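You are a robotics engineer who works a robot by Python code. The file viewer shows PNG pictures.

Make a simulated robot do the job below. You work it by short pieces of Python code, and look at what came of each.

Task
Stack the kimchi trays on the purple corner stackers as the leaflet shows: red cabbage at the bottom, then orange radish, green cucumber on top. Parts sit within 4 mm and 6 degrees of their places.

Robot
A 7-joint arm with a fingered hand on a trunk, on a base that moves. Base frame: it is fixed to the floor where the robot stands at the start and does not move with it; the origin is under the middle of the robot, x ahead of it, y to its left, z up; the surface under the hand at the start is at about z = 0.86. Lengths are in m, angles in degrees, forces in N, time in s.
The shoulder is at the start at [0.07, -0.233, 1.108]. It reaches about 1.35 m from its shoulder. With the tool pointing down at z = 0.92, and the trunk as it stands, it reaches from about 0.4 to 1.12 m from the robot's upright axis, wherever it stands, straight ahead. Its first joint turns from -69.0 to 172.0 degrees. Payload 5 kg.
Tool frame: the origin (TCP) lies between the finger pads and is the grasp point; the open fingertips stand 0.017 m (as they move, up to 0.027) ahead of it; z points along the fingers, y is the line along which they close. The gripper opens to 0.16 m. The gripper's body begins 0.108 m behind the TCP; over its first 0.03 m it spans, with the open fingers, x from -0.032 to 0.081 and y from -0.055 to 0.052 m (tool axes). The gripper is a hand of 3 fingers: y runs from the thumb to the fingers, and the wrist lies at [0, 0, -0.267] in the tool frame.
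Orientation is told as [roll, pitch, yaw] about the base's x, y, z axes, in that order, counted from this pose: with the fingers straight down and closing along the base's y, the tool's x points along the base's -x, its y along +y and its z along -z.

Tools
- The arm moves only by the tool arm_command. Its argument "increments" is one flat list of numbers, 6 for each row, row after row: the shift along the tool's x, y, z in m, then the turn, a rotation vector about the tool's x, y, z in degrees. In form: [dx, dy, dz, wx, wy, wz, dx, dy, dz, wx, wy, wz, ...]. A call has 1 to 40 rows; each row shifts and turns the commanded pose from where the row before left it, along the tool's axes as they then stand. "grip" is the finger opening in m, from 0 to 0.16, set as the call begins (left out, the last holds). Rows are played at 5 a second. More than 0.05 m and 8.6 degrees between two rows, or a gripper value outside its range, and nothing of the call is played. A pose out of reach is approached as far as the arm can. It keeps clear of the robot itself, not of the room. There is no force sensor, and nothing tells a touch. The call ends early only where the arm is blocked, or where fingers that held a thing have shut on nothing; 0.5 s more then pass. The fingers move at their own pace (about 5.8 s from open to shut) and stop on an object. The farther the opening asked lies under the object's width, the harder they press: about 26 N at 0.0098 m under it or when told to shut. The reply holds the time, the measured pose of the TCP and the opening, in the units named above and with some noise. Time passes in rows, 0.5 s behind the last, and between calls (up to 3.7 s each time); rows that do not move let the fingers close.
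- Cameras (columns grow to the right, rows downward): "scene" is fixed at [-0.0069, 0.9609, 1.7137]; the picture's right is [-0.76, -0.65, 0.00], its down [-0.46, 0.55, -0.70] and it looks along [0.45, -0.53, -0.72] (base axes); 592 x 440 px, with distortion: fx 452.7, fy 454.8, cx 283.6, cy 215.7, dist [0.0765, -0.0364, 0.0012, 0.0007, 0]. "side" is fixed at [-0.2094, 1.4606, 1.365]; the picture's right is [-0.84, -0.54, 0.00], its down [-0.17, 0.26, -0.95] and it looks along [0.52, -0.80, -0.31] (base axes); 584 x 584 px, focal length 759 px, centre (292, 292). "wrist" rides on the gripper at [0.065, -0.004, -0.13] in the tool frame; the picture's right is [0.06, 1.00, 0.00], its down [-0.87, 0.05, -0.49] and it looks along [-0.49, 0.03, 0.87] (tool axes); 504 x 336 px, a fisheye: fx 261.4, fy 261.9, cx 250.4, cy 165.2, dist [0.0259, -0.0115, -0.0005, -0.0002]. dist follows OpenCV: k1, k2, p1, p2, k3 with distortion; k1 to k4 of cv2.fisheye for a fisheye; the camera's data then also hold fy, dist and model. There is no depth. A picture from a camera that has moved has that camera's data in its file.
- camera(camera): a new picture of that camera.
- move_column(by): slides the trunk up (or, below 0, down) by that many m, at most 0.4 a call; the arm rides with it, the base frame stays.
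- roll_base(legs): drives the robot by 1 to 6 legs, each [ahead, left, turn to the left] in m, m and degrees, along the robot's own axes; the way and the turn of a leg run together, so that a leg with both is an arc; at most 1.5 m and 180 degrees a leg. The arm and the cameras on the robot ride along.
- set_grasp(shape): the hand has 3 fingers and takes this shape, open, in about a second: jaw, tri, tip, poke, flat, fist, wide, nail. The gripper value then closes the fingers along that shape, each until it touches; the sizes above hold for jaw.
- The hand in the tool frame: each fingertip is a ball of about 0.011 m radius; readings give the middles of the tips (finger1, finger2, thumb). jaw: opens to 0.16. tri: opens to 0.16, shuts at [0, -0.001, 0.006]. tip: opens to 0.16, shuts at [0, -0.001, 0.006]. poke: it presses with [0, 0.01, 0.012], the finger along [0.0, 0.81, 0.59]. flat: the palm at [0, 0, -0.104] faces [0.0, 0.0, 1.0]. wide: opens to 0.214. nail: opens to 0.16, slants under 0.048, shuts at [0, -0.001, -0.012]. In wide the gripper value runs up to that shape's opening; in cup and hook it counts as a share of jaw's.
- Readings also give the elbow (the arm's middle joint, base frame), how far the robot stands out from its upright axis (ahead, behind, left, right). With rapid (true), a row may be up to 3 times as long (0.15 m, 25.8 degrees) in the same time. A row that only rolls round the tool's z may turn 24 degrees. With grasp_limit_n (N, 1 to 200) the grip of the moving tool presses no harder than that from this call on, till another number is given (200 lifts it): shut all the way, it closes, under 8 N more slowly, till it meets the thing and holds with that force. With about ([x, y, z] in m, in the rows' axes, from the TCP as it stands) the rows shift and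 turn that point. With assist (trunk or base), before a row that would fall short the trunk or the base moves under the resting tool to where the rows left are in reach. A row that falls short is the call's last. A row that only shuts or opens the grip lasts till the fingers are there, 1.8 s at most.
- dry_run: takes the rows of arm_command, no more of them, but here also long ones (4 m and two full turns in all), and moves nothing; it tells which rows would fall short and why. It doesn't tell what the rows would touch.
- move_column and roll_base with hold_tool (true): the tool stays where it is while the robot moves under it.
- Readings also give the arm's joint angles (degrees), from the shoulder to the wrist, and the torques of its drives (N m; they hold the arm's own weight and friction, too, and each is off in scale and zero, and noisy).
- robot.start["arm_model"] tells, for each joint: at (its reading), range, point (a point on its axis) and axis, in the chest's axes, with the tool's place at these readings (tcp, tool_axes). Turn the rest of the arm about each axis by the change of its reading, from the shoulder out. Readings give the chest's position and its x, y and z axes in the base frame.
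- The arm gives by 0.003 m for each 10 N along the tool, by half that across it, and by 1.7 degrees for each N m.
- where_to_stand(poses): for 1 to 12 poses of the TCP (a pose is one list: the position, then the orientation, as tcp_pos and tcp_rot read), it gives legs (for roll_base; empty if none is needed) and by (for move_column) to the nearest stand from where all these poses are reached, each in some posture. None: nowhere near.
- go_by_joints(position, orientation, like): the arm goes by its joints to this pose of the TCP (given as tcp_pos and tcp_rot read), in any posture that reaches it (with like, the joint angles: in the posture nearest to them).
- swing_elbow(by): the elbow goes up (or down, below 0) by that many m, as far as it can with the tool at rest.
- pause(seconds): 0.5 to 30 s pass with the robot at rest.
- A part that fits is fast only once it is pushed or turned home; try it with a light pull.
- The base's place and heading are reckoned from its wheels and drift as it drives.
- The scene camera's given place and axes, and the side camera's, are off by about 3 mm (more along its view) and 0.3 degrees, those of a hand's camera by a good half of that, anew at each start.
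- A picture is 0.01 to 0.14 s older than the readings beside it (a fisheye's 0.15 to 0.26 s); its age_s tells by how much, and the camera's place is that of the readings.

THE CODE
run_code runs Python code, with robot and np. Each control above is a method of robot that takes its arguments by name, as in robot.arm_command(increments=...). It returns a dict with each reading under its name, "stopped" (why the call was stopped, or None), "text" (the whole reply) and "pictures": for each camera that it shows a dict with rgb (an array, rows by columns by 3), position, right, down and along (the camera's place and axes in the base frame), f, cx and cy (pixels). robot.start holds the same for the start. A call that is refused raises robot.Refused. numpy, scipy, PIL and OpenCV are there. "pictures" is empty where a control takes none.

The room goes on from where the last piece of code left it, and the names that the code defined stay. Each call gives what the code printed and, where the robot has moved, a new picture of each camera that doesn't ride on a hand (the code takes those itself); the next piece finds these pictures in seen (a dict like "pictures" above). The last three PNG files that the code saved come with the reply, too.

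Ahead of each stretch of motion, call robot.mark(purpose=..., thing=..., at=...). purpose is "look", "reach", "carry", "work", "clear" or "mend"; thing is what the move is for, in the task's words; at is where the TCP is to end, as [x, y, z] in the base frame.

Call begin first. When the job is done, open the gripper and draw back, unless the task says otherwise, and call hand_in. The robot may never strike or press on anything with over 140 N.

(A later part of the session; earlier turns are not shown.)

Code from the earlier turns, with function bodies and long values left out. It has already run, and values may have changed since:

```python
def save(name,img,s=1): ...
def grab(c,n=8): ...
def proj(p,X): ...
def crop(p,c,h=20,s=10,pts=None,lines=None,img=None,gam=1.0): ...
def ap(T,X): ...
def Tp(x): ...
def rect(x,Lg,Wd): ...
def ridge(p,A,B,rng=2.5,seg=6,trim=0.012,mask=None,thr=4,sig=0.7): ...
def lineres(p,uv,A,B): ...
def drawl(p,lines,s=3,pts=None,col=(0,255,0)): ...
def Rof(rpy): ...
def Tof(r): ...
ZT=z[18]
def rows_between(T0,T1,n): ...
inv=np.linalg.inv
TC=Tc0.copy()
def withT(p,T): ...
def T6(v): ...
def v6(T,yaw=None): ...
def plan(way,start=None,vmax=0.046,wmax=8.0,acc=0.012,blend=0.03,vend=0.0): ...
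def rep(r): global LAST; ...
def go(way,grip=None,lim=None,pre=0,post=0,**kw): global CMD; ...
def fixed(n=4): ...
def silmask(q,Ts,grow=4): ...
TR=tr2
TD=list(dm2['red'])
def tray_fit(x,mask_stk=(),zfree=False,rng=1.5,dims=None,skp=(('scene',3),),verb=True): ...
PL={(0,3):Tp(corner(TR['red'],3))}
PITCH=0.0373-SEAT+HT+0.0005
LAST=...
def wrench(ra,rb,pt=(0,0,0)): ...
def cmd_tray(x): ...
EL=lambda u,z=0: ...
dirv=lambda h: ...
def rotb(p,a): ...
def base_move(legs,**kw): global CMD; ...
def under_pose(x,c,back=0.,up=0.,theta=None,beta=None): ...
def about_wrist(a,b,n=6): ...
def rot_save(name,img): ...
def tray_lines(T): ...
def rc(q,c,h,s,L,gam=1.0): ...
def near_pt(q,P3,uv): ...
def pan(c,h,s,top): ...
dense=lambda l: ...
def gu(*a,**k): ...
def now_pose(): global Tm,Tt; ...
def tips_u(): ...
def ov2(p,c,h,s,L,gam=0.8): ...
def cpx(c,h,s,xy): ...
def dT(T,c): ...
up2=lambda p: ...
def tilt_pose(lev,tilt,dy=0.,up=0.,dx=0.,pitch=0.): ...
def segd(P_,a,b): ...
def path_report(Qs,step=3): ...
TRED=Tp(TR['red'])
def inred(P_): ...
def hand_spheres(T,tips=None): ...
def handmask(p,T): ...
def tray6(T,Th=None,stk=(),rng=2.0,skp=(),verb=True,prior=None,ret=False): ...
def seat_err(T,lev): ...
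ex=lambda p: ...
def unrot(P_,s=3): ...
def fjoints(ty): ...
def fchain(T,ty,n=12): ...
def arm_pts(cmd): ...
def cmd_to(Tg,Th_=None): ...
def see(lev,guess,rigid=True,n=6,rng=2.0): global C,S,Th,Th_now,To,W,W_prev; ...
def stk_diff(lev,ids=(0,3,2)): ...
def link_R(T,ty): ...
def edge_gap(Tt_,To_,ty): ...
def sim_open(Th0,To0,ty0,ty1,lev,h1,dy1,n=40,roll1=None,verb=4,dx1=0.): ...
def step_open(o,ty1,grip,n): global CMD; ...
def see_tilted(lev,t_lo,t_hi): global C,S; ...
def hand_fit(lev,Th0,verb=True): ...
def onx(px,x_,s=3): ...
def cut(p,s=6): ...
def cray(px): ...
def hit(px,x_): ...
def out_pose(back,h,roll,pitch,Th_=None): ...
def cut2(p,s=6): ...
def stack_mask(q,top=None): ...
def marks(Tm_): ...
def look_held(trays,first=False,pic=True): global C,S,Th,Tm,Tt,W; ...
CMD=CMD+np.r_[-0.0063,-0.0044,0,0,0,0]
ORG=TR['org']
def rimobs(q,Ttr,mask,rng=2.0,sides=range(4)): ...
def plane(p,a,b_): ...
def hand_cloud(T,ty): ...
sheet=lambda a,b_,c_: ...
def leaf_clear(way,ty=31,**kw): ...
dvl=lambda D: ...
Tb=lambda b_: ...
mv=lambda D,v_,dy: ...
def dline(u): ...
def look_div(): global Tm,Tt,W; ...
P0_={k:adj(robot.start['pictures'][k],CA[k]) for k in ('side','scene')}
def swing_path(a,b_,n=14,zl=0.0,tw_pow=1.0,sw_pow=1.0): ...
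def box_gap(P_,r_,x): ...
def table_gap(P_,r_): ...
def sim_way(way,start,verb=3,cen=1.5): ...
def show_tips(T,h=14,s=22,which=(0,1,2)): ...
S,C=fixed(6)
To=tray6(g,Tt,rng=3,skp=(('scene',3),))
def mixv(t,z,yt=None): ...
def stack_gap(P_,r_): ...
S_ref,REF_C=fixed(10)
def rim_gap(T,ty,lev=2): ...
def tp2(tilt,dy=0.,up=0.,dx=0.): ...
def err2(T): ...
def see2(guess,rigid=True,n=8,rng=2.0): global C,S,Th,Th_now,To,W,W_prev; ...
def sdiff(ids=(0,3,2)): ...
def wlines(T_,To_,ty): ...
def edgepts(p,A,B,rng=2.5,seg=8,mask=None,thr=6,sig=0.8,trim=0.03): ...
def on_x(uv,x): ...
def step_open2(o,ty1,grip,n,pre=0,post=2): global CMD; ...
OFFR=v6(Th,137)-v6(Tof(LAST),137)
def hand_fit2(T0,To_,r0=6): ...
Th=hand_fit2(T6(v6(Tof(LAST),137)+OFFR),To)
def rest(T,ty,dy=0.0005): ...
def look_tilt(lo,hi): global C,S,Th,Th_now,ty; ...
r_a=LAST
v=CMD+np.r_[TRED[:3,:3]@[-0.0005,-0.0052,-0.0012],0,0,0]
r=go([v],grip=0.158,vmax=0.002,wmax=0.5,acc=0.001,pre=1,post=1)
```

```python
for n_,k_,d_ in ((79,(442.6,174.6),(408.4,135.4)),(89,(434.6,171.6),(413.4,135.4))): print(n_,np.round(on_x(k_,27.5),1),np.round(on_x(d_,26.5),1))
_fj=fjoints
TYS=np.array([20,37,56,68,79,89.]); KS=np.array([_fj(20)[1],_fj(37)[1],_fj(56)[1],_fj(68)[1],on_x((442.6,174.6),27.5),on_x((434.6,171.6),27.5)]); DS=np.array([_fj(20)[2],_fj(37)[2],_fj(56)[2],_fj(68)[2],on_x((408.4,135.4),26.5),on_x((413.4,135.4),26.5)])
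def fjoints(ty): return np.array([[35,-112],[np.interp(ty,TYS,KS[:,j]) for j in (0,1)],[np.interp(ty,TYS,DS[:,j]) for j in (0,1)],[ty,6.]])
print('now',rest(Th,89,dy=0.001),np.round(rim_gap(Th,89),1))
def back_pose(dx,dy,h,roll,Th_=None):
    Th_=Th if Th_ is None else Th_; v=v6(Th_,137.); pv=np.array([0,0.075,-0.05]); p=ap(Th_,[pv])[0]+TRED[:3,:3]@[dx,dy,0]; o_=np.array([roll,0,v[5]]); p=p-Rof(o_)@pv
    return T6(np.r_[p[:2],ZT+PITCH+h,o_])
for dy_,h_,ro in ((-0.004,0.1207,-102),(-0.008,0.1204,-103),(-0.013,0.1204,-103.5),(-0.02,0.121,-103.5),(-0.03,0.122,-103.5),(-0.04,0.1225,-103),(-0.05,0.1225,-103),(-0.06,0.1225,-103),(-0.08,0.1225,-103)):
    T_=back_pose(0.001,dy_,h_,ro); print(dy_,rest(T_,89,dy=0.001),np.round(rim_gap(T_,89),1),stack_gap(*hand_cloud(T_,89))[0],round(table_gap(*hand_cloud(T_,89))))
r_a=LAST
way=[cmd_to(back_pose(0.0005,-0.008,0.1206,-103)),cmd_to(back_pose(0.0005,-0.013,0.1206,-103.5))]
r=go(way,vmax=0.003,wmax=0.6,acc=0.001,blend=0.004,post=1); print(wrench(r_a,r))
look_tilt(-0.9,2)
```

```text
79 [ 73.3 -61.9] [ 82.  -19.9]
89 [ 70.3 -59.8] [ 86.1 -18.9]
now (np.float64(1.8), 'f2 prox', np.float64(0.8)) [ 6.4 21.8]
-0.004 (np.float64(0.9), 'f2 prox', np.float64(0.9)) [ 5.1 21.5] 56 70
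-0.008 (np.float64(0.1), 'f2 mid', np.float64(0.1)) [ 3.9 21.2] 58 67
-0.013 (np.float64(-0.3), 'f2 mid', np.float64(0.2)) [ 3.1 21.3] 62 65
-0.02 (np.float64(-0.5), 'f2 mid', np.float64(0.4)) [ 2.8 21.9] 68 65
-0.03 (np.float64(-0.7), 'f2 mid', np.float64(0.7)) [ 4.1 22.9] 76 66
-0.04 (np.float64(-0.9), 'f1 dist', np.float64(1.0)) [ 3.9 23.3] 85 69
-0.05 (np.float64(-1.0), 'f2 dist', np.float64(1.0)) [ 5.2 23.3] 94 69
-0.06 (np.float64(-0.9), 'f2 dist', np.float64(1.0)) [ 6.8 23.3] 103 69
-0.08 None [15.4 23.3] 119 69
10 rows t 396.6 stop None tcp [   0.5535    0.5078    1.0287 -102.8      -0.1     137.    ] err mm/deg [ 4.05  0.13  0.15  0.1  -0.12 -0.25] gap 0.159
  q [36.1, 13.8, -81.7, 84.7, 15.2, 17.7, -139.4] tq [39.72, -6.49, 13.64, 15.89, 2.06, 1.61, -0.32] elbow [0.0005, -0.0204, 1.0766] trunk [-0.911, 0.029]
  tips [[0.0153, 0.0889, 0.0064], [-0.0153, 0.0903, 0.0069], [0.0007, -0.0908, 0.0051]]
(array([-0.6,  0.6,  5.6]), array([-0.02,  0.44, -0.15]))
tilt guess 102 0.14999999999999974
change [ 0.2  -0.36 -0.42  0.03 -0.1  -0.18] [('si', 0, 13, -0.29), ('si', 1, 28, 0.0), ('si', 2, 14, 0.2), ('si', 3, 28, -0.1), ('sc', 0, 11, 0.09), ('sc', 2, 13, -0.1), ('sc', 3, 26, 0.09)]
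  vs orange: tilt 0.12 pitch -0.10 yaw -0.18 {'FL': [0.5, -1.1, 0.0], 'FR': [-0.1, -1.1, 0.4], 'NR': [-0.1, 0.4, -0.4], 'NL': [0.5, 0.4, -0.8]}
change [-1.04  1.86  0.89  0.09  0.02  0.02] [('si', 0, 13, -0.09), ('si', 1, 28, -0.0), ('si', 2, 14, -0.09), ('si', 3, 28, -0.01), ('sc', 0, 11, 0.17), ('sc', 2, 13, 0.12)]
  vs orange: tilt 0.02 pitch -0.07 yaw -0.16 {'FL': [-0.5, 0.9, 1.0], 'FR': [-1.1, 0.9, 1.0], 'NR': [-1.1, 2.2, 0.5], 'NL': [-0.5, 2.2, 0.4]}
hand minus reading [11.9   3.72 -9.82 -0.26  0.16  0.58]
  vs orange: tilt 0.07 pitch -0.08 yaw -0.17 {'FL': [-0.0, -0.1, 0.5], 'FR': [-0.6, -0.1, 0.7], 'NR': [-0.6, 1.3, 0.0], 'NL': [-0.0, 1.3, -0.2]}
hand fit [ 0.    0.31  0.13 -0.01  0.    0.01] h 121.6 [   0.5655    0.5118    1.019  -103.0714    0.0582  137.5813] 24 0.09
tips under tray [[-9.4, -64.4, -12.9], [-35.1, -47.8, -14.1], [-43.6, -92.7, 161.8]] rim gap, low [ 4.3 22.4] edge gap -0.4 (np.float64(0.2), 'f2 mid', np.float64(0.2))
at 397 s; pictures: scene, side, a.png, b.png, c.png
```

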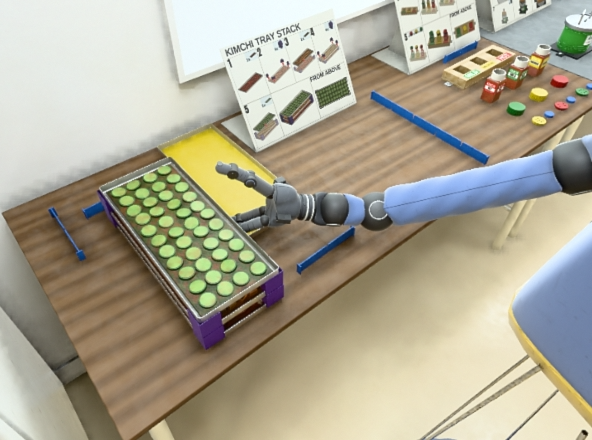

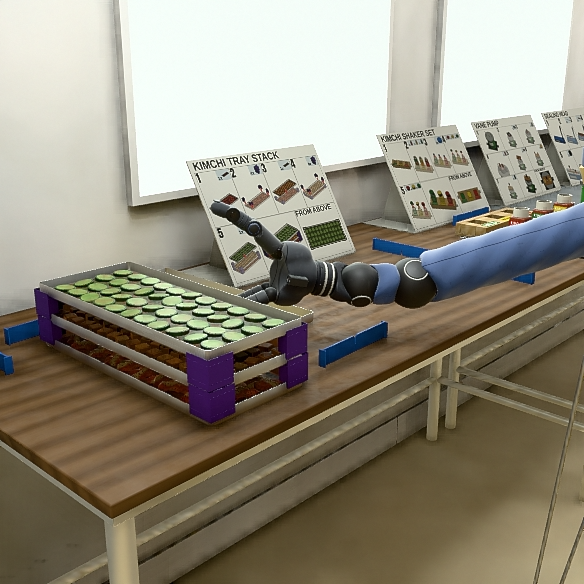

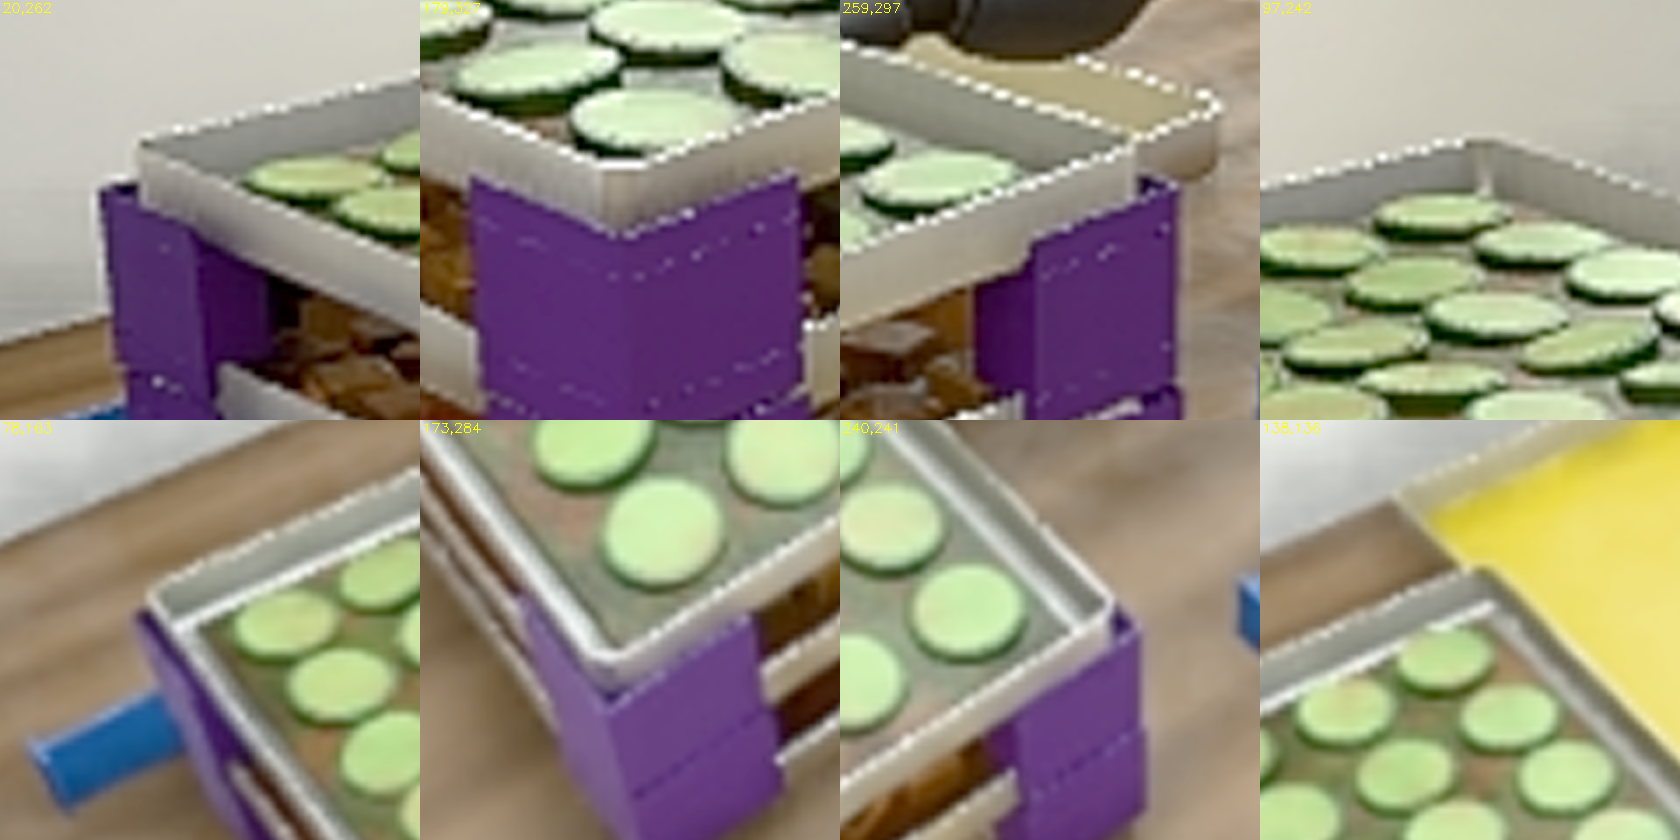

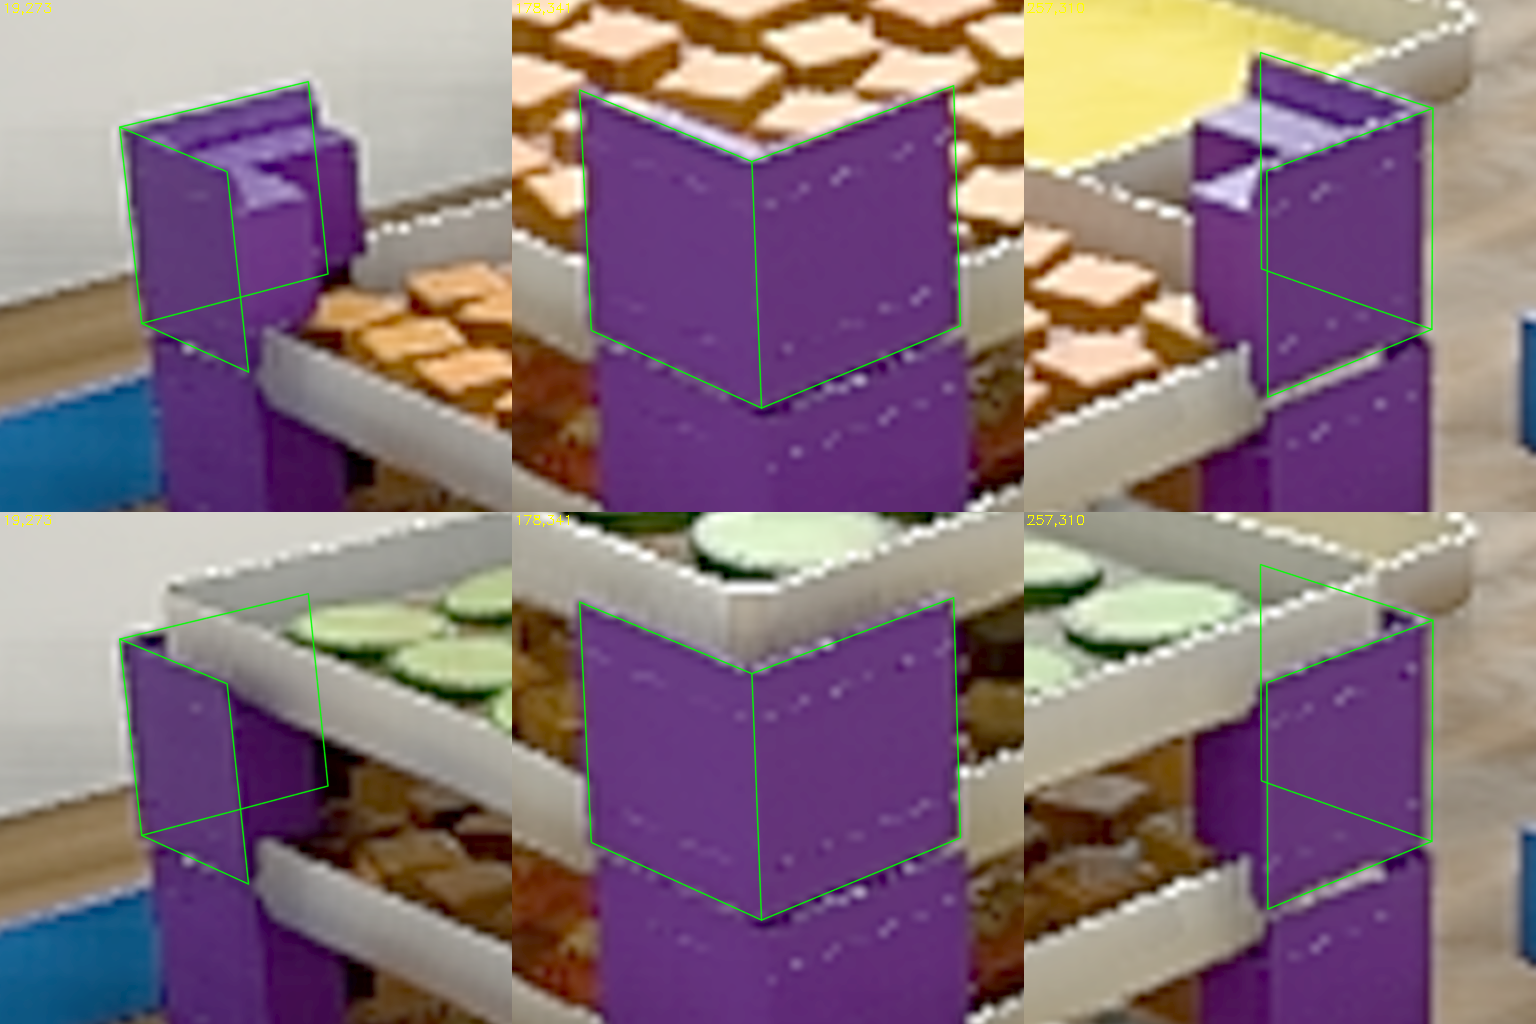

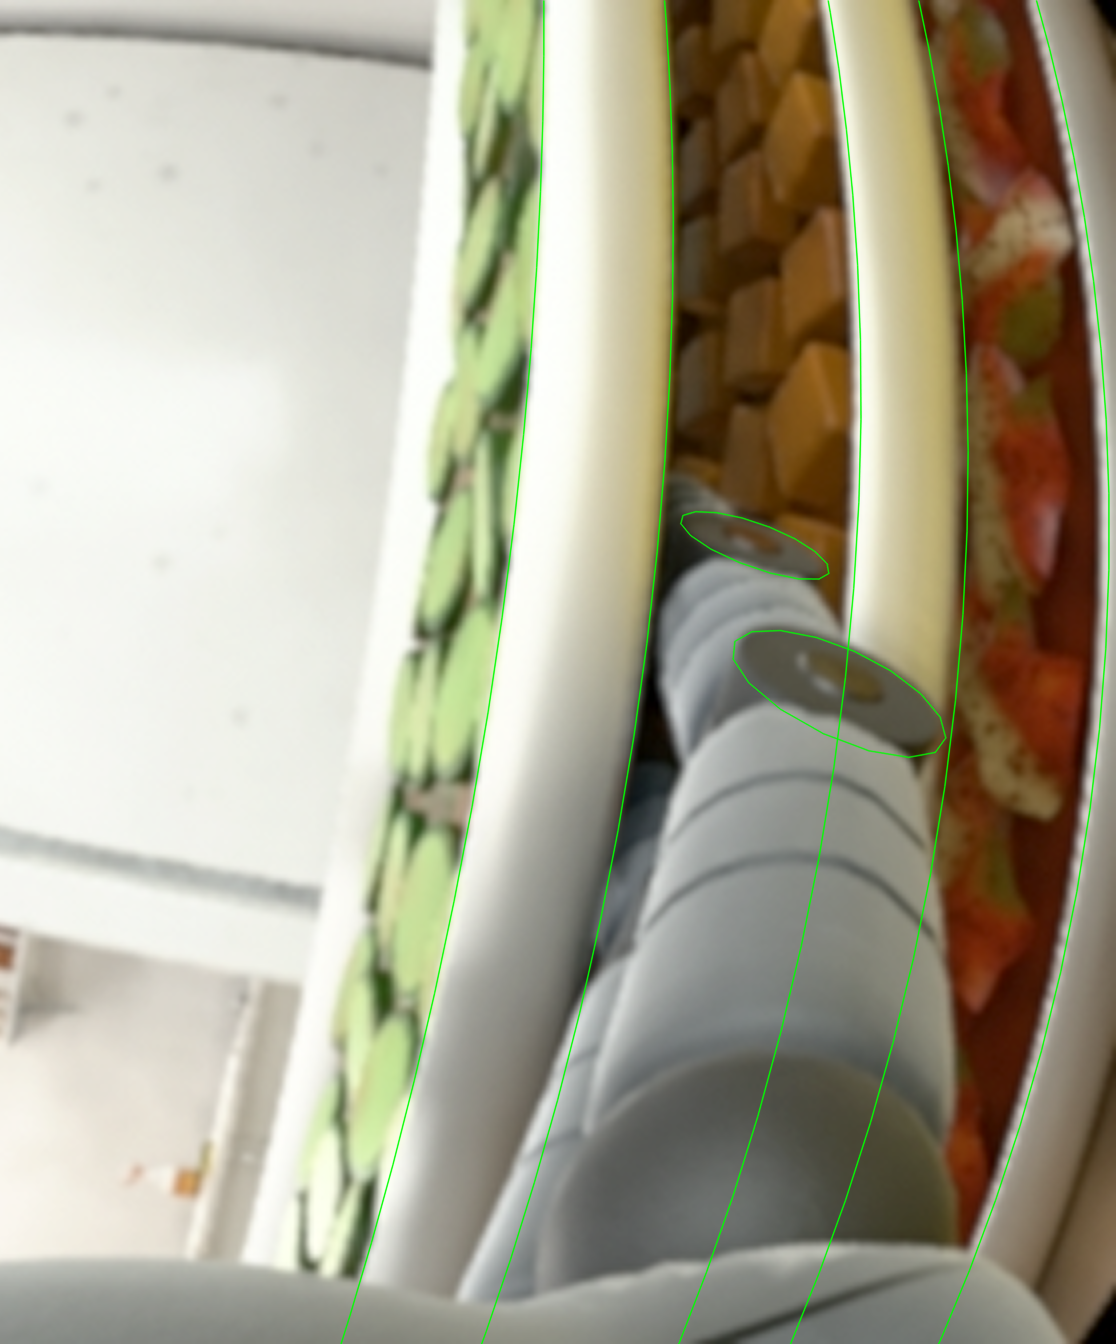

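```python
S_seat,C_seat,To_seat=S,C,To.copy()
way=[cmd_to(back_pose(-0.003,-0.012,0.1211,-103.3)),cmd_to(back_pose(-0.027,-0.090,0.1213,-103.3)),cmd_to(back_pose(-0.055,-0.135,0.140,-101)),cmd_to(back_pose(-0.10,-0.18,0.205,-95))]
_,Qd=plan(way,vmax=0.0005,wmax=0.2,acc=0.0005,blend=0.016)
sd=np.r_[0,np.cumsum(np.linalg.norm(np.diff(Qd[:,:3],axis=0),axis=1))]; ss=[0.]; k=0
while sd[-1]-ss[-1]>0.0015:
    k+=1; s_=ss[-1]; ss.append(min(sd[-1],s_+min(0.0015*k,0.008+max(0,s_-0.065)*0.4,0.03,np.sqrt(0.008*(sd[-1]-s_)))))
ss[-1]=sd[-1]; Qs=np.stack([np.interp(ss,sd,Qd[:,j]) for j in range(6)],1); Dm=Th@inv(T6(CMD))
for v in Qs: T_=Dm@T6(v); print(rest(T_,89.5,dy=0.0006),np.round(rim_gap(T_,89.5),1),stack_gap(*hand_cloud(T_,89))[0],round(table_gap(*hand_cloud(T_,89))),end=' | ')
rows=np.array([rows_between(T6(a_),T6(b_),1)[0] for a_,b_ in zip(Qs[:-1],Qs[1:])]); print(len(rows))
t_=robot.dry_run(increments=rows.ravel().tolist())['text']; assert 'every row is in reach' in t_,t_
robot.mark(purpose='clear',thing='green cucumber tray',at=Qs[-1][:3].tolist())
r=robot.arm_command(increments=rows.ravel().tolist()); CMD=Qs[-1].copy(); rep(r)
see2(To_seat,rigid=False,n=10); sdiff()
```

```text
(np.float64(0.1), 'f2 mid', np.float64(0.2)) [ 4.3 22.4] 64 68 | (np.float64(0.1), 'f2 mid', np.float64(0.3)) [ 4.  22.3] 65 68 | (np.float64(-0.1), 'f2 mid', np.float64(0.3)) [ 3.6 22.2] 67 67 | (np.float64(-0.4), 'f2 mid', np.float64(0.4)) [ 2.9 22.1] 70 67 | (np.float64(-0.8), 'f2 mid', np.float64(0.6)) [ 2.9 22. ] 74 67 | (np.float64(-1.2), 'f2 mid', np.float64(0.8)) [ 3.1 22. ] 79 67 | (np.float64(-1.4), 'f1 dist', np.float64(0.9)) [ 2.7 22. ] 85 67 | (np.float64(-1.5), 'f2 dist', np.float64(0.5)) [ 3.8 22. ] 91 67 | (np.float64(-1.4), 'f2 dist', np.float64(0.9)) [ 4.8 22. ] 97 67 | (np.float64(-1.7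), 'f2 dist', np.float64(1.0)) [ 6. 22.] 99 67 | None [ 9.3 22.1] 102 67 | None [14.6 22.1] 104 67 | None [22.7 22.2] 107 67 | None [35.5 23.4] 110 69 | None [53.8 29.6] 111 78 | None [74.3 37.7] 111 87 | None [94.8 52.5] 111 101 | None [114.2  70.7] 115 119 | None [130.4  85.5] 121 134 | None [143.1  96.6] 127 146 | None [151.7 104. ] 132 153 | None [153.9 105.9] 134 155 | 21
t 401.3 stop None tcp [  0.4286   0.3597   1.1136 -94.5     -0.1    136.8   ] err mm/deg [ 3.61  1.05  1.03  0.33 -0.06 -0.45] gap 0.1589
  q [38.7, 36.9, -80.3, 112.7, 8.7, 4.6, -135.4] tq [33.9, 9.05, 14.44, 14.09, 2.4, 1.05, -0.36] elbow [-0.1157, -0.1994, 1.1581] trunk [-0.911, 0.029]
  tips [[0.0153, 0.0889, 0.0064], [-0.0149, 0.0886, 0.008], [0.0007, -0.0908, 0.0051]]
change [ 0.47 -0.9  -0.44 -0.07 -0.    0.  ] [('si', 0, 13, -0.3), ('si', 1, 28, 0.05), ('si', 2, 14, 0.2), ('si', 3, 28, -0.1), ('sc', 0, 11, 0.08), ('sc', 2, 13, -0.09), ('sc', 3, 26, 0.09)]
  vs orange: tilt 0.14 pitch -0.08 yaw -0.17 {'FL': [0.5, -1.0, -0.1], 'FR': [-0.1, -1.0, 0.4], 'NR': [-0.1, 0.4, -0.3], 'NL': [0.5, 0.4, -0.7]}
change [-0.94  1.81  0.88  0.08  0.02  0.01] [('si', 0, 13, -0.09), ('si', 1, 28, 0.01), ('si', 2, 14, -0.08), ('si', 3, 28, -0.01), ('sc', 0, 11, 0.11), ('sc', 2, 14, 0.07)]
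  vs orange: tilt 0.06 pitch -0.06 yaw -0.16 {'FL': [-0.5, 0.9, 0.9], 'FR': [-1.0, 0.9, 1.1], 'NR': [-1.0, 2.1, 0.5], 'NL': [-0.5, 2.1, 0.4]}
hand minus reading [11.9   3.72 -9.82 -0.26  0.16  0.58]
  vs orange: tilt 0.10 pitch -0.07 yaw -0.16 {'FL': [-0.0, -0.1, 0.4], 'FR': [-0.6, -0.1, 0.7], 'NR': [-0.6, 1.3, 0.1], 'NL': [-0.0, 1.3, -0.2]}
at 401 s; pictures: scene, side, a.png, c.png, b.png
```

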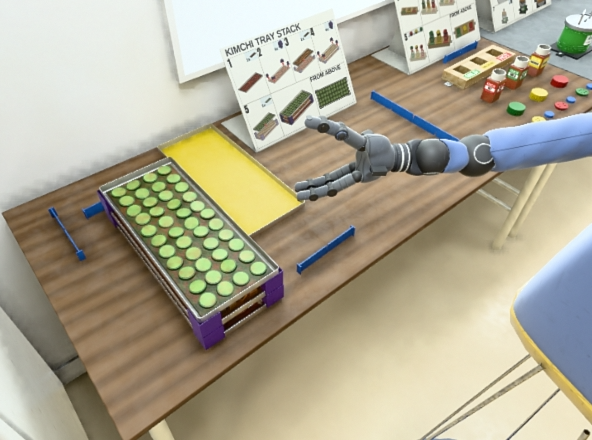

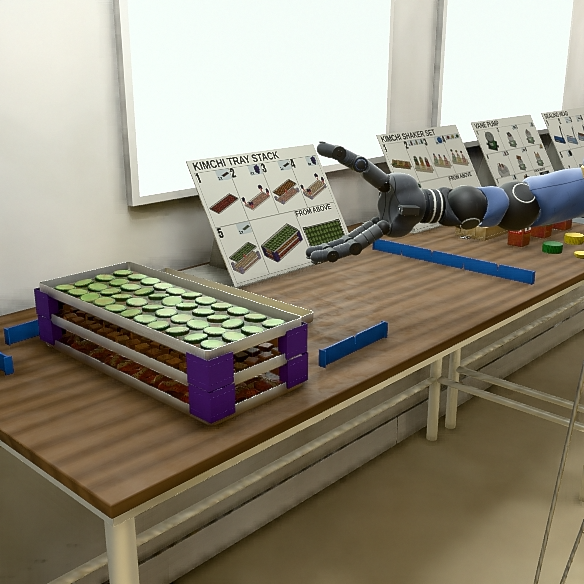

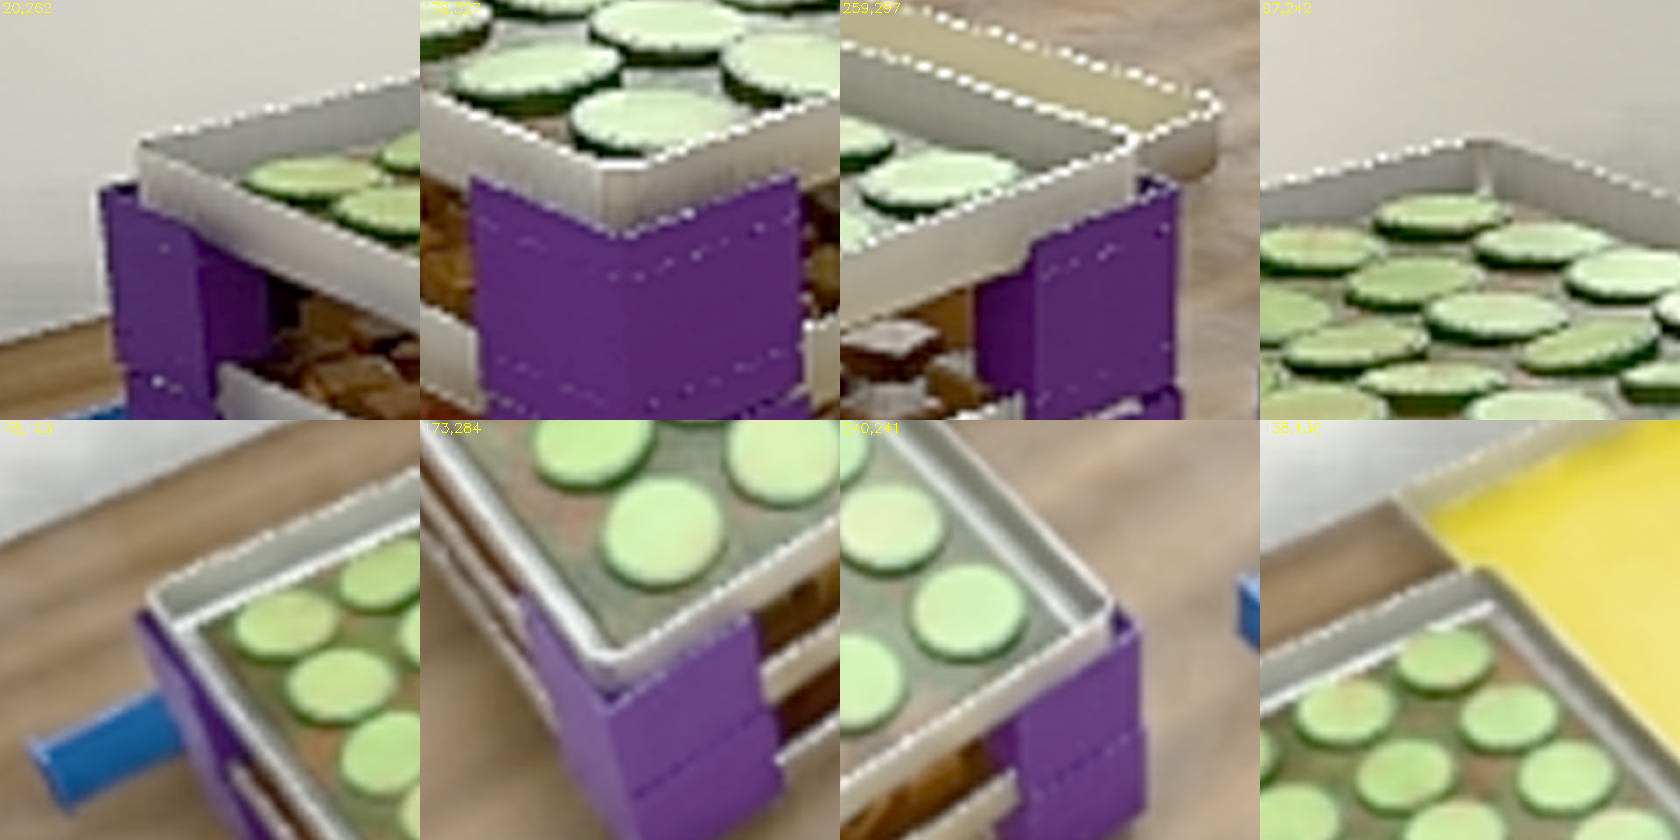

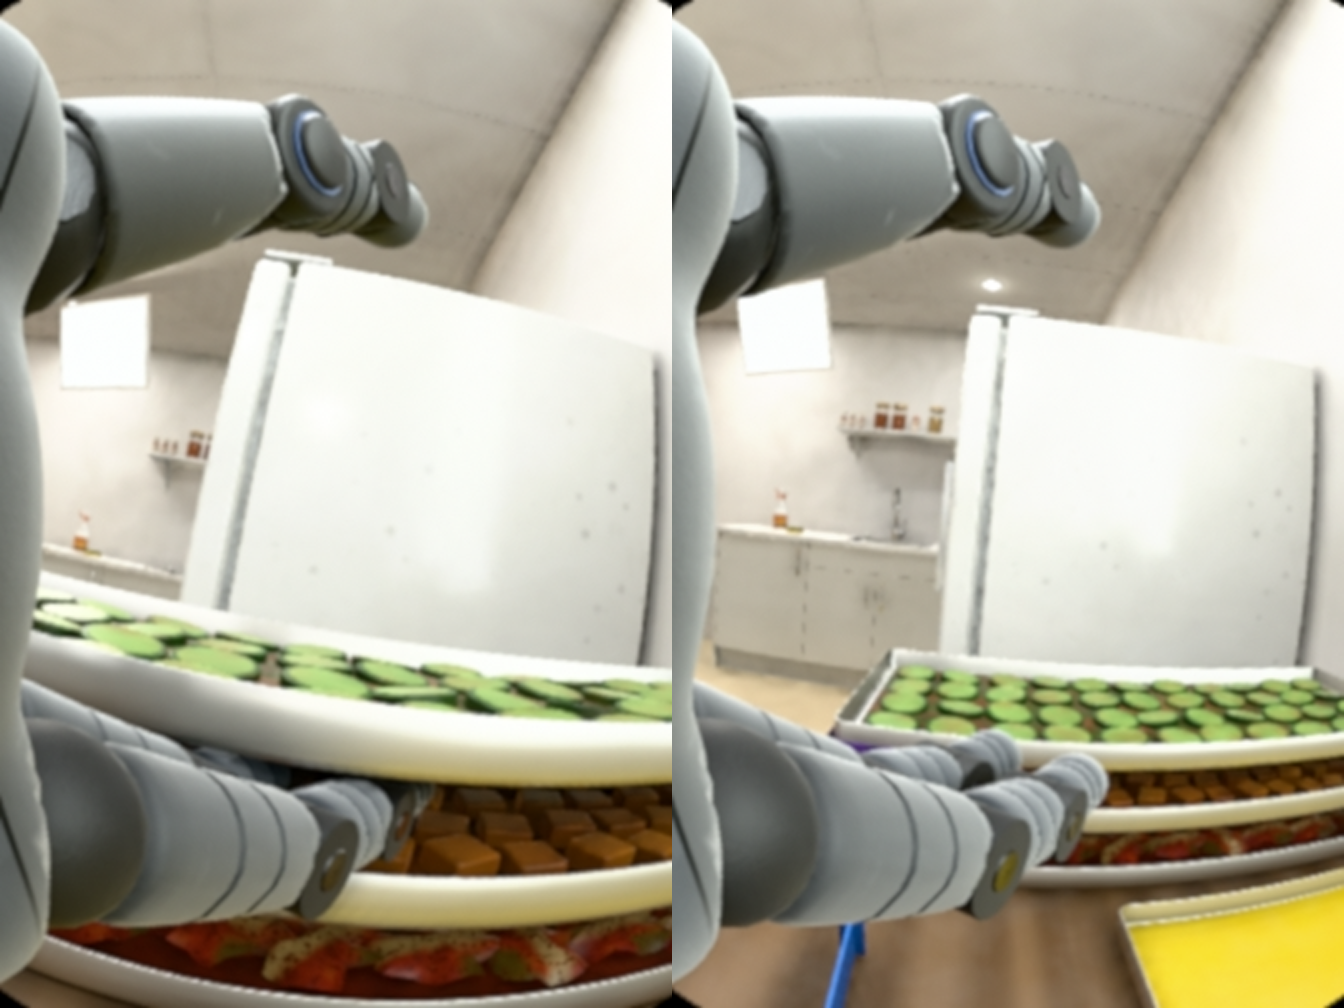

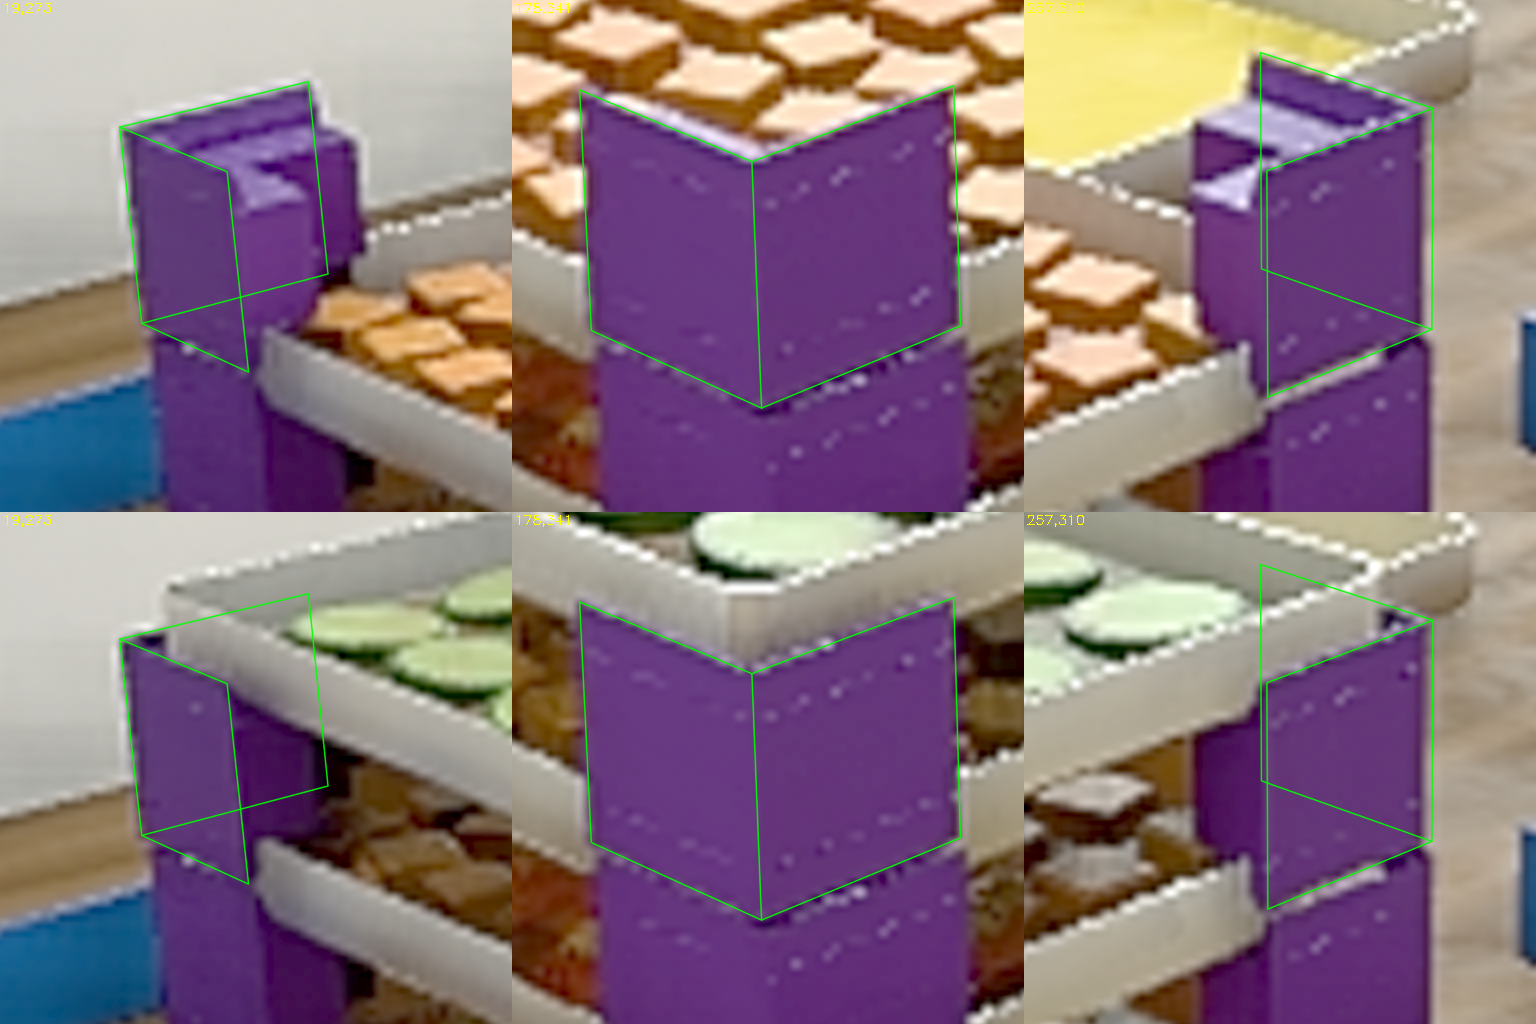

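```python
S,C=fixed(16); W=grab('wrist',8)
GRN=tray_fit(ORG+[0,0,PITCH,0],[],rng=2.0,skp=(('scene',1),('scene',3))); TR['grn']=GRN; print('green vs red'); seat_err(Tp(GRN),2)
# orange and red rims still where they were?
for nm,x_ in (('org',ORG),('red',TR['red'])):
    l=rect(x_,*TD); mk=silmask(S,list(PL.values()),2)
    print(nm,[(i,len(u),round(float(np.median(lineres(S,u,l[i],l[i+1]))),2)) for i in (2,3) for u in [ridge(S,l[i],l[i+1],rng=1.5,mask=mk,thr=8)] if len(u)])
Tf=hand_fit2(T6(v6(Tof(LAST),137)+OFFR),To); q=withT(W,Tf@TC)
print(type(P0_),list(P0_.keys()) if hasattr(P0_,'keys') else len(P0_))
p0s,p0c=(P0_['side'],P0_['scene']) if hasattr(P0_,'keys') else P0_
save('a.png',np.vstack([np.hstack([p0c['rgb'][:,:584],C['rgb'][:,:584]]),np.hstack([p0s['rgb'][90:480],S['rgb'][90:480]])]),1.5)
g=PL[(1,1)]; c_=proj(C,ap(g,[.03,.0,.046]))[0]
I=C['rgb'].astype(np.float32); pur=np.clip(128+((I[...,0]+I[...,2])/2-I[...,1])*6,0,255).astype(np.uint8)
save('b.png',np.hstack([crop(C,c_,22,12),crop(C,c_,22,12,img=np.dstack([pur]*3),pts=ap(g,np.array([[0,0,.0461],[.0463,0,.0461],[0,.0463,.0461]]))),crop(REF_C,c_,22,12)]))
save('c.png',drawl(S,[],4)[560:1750,:1500])
```

```text
tray change mm/deg [-0.18  0.37  0.   -0.28] [('si', 0, 13, -0.48), ('si', 1, 28, -0.14), ('si', 2, 14, -0.04), ('si', 3, 28, -0.11), ('sc', 0, 11, -0.0), ('sc', 2, 13, -0.08)]
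green vs red
tilt -0.00 pitch 0.00 yaw -0.37  bottom corners off their seats: {'FL': [0.3, -0.0, 0.2], 'FR': [-1.0, -0.0, 0.2], 'NR': [-1.0, 2.9, 0.2], 'NL': [0.3, 2.9, 0.2]}
org [(2, 7, -0.2), (3, 20, -0.49)]
red [(2, 7, -0.1), (3, 22, -0.24)]
hand fit [ 0.    0.4   0.17 -0.07 -0.02  0.02] h 206.5 [  0.4406   0.3638   1.1039 -94.8311   0.0404 137.3912] 19 0.18
<class 'dict'> ['side', 'scene']
at 401 s; pictures: a.png, b.png, c.png
```

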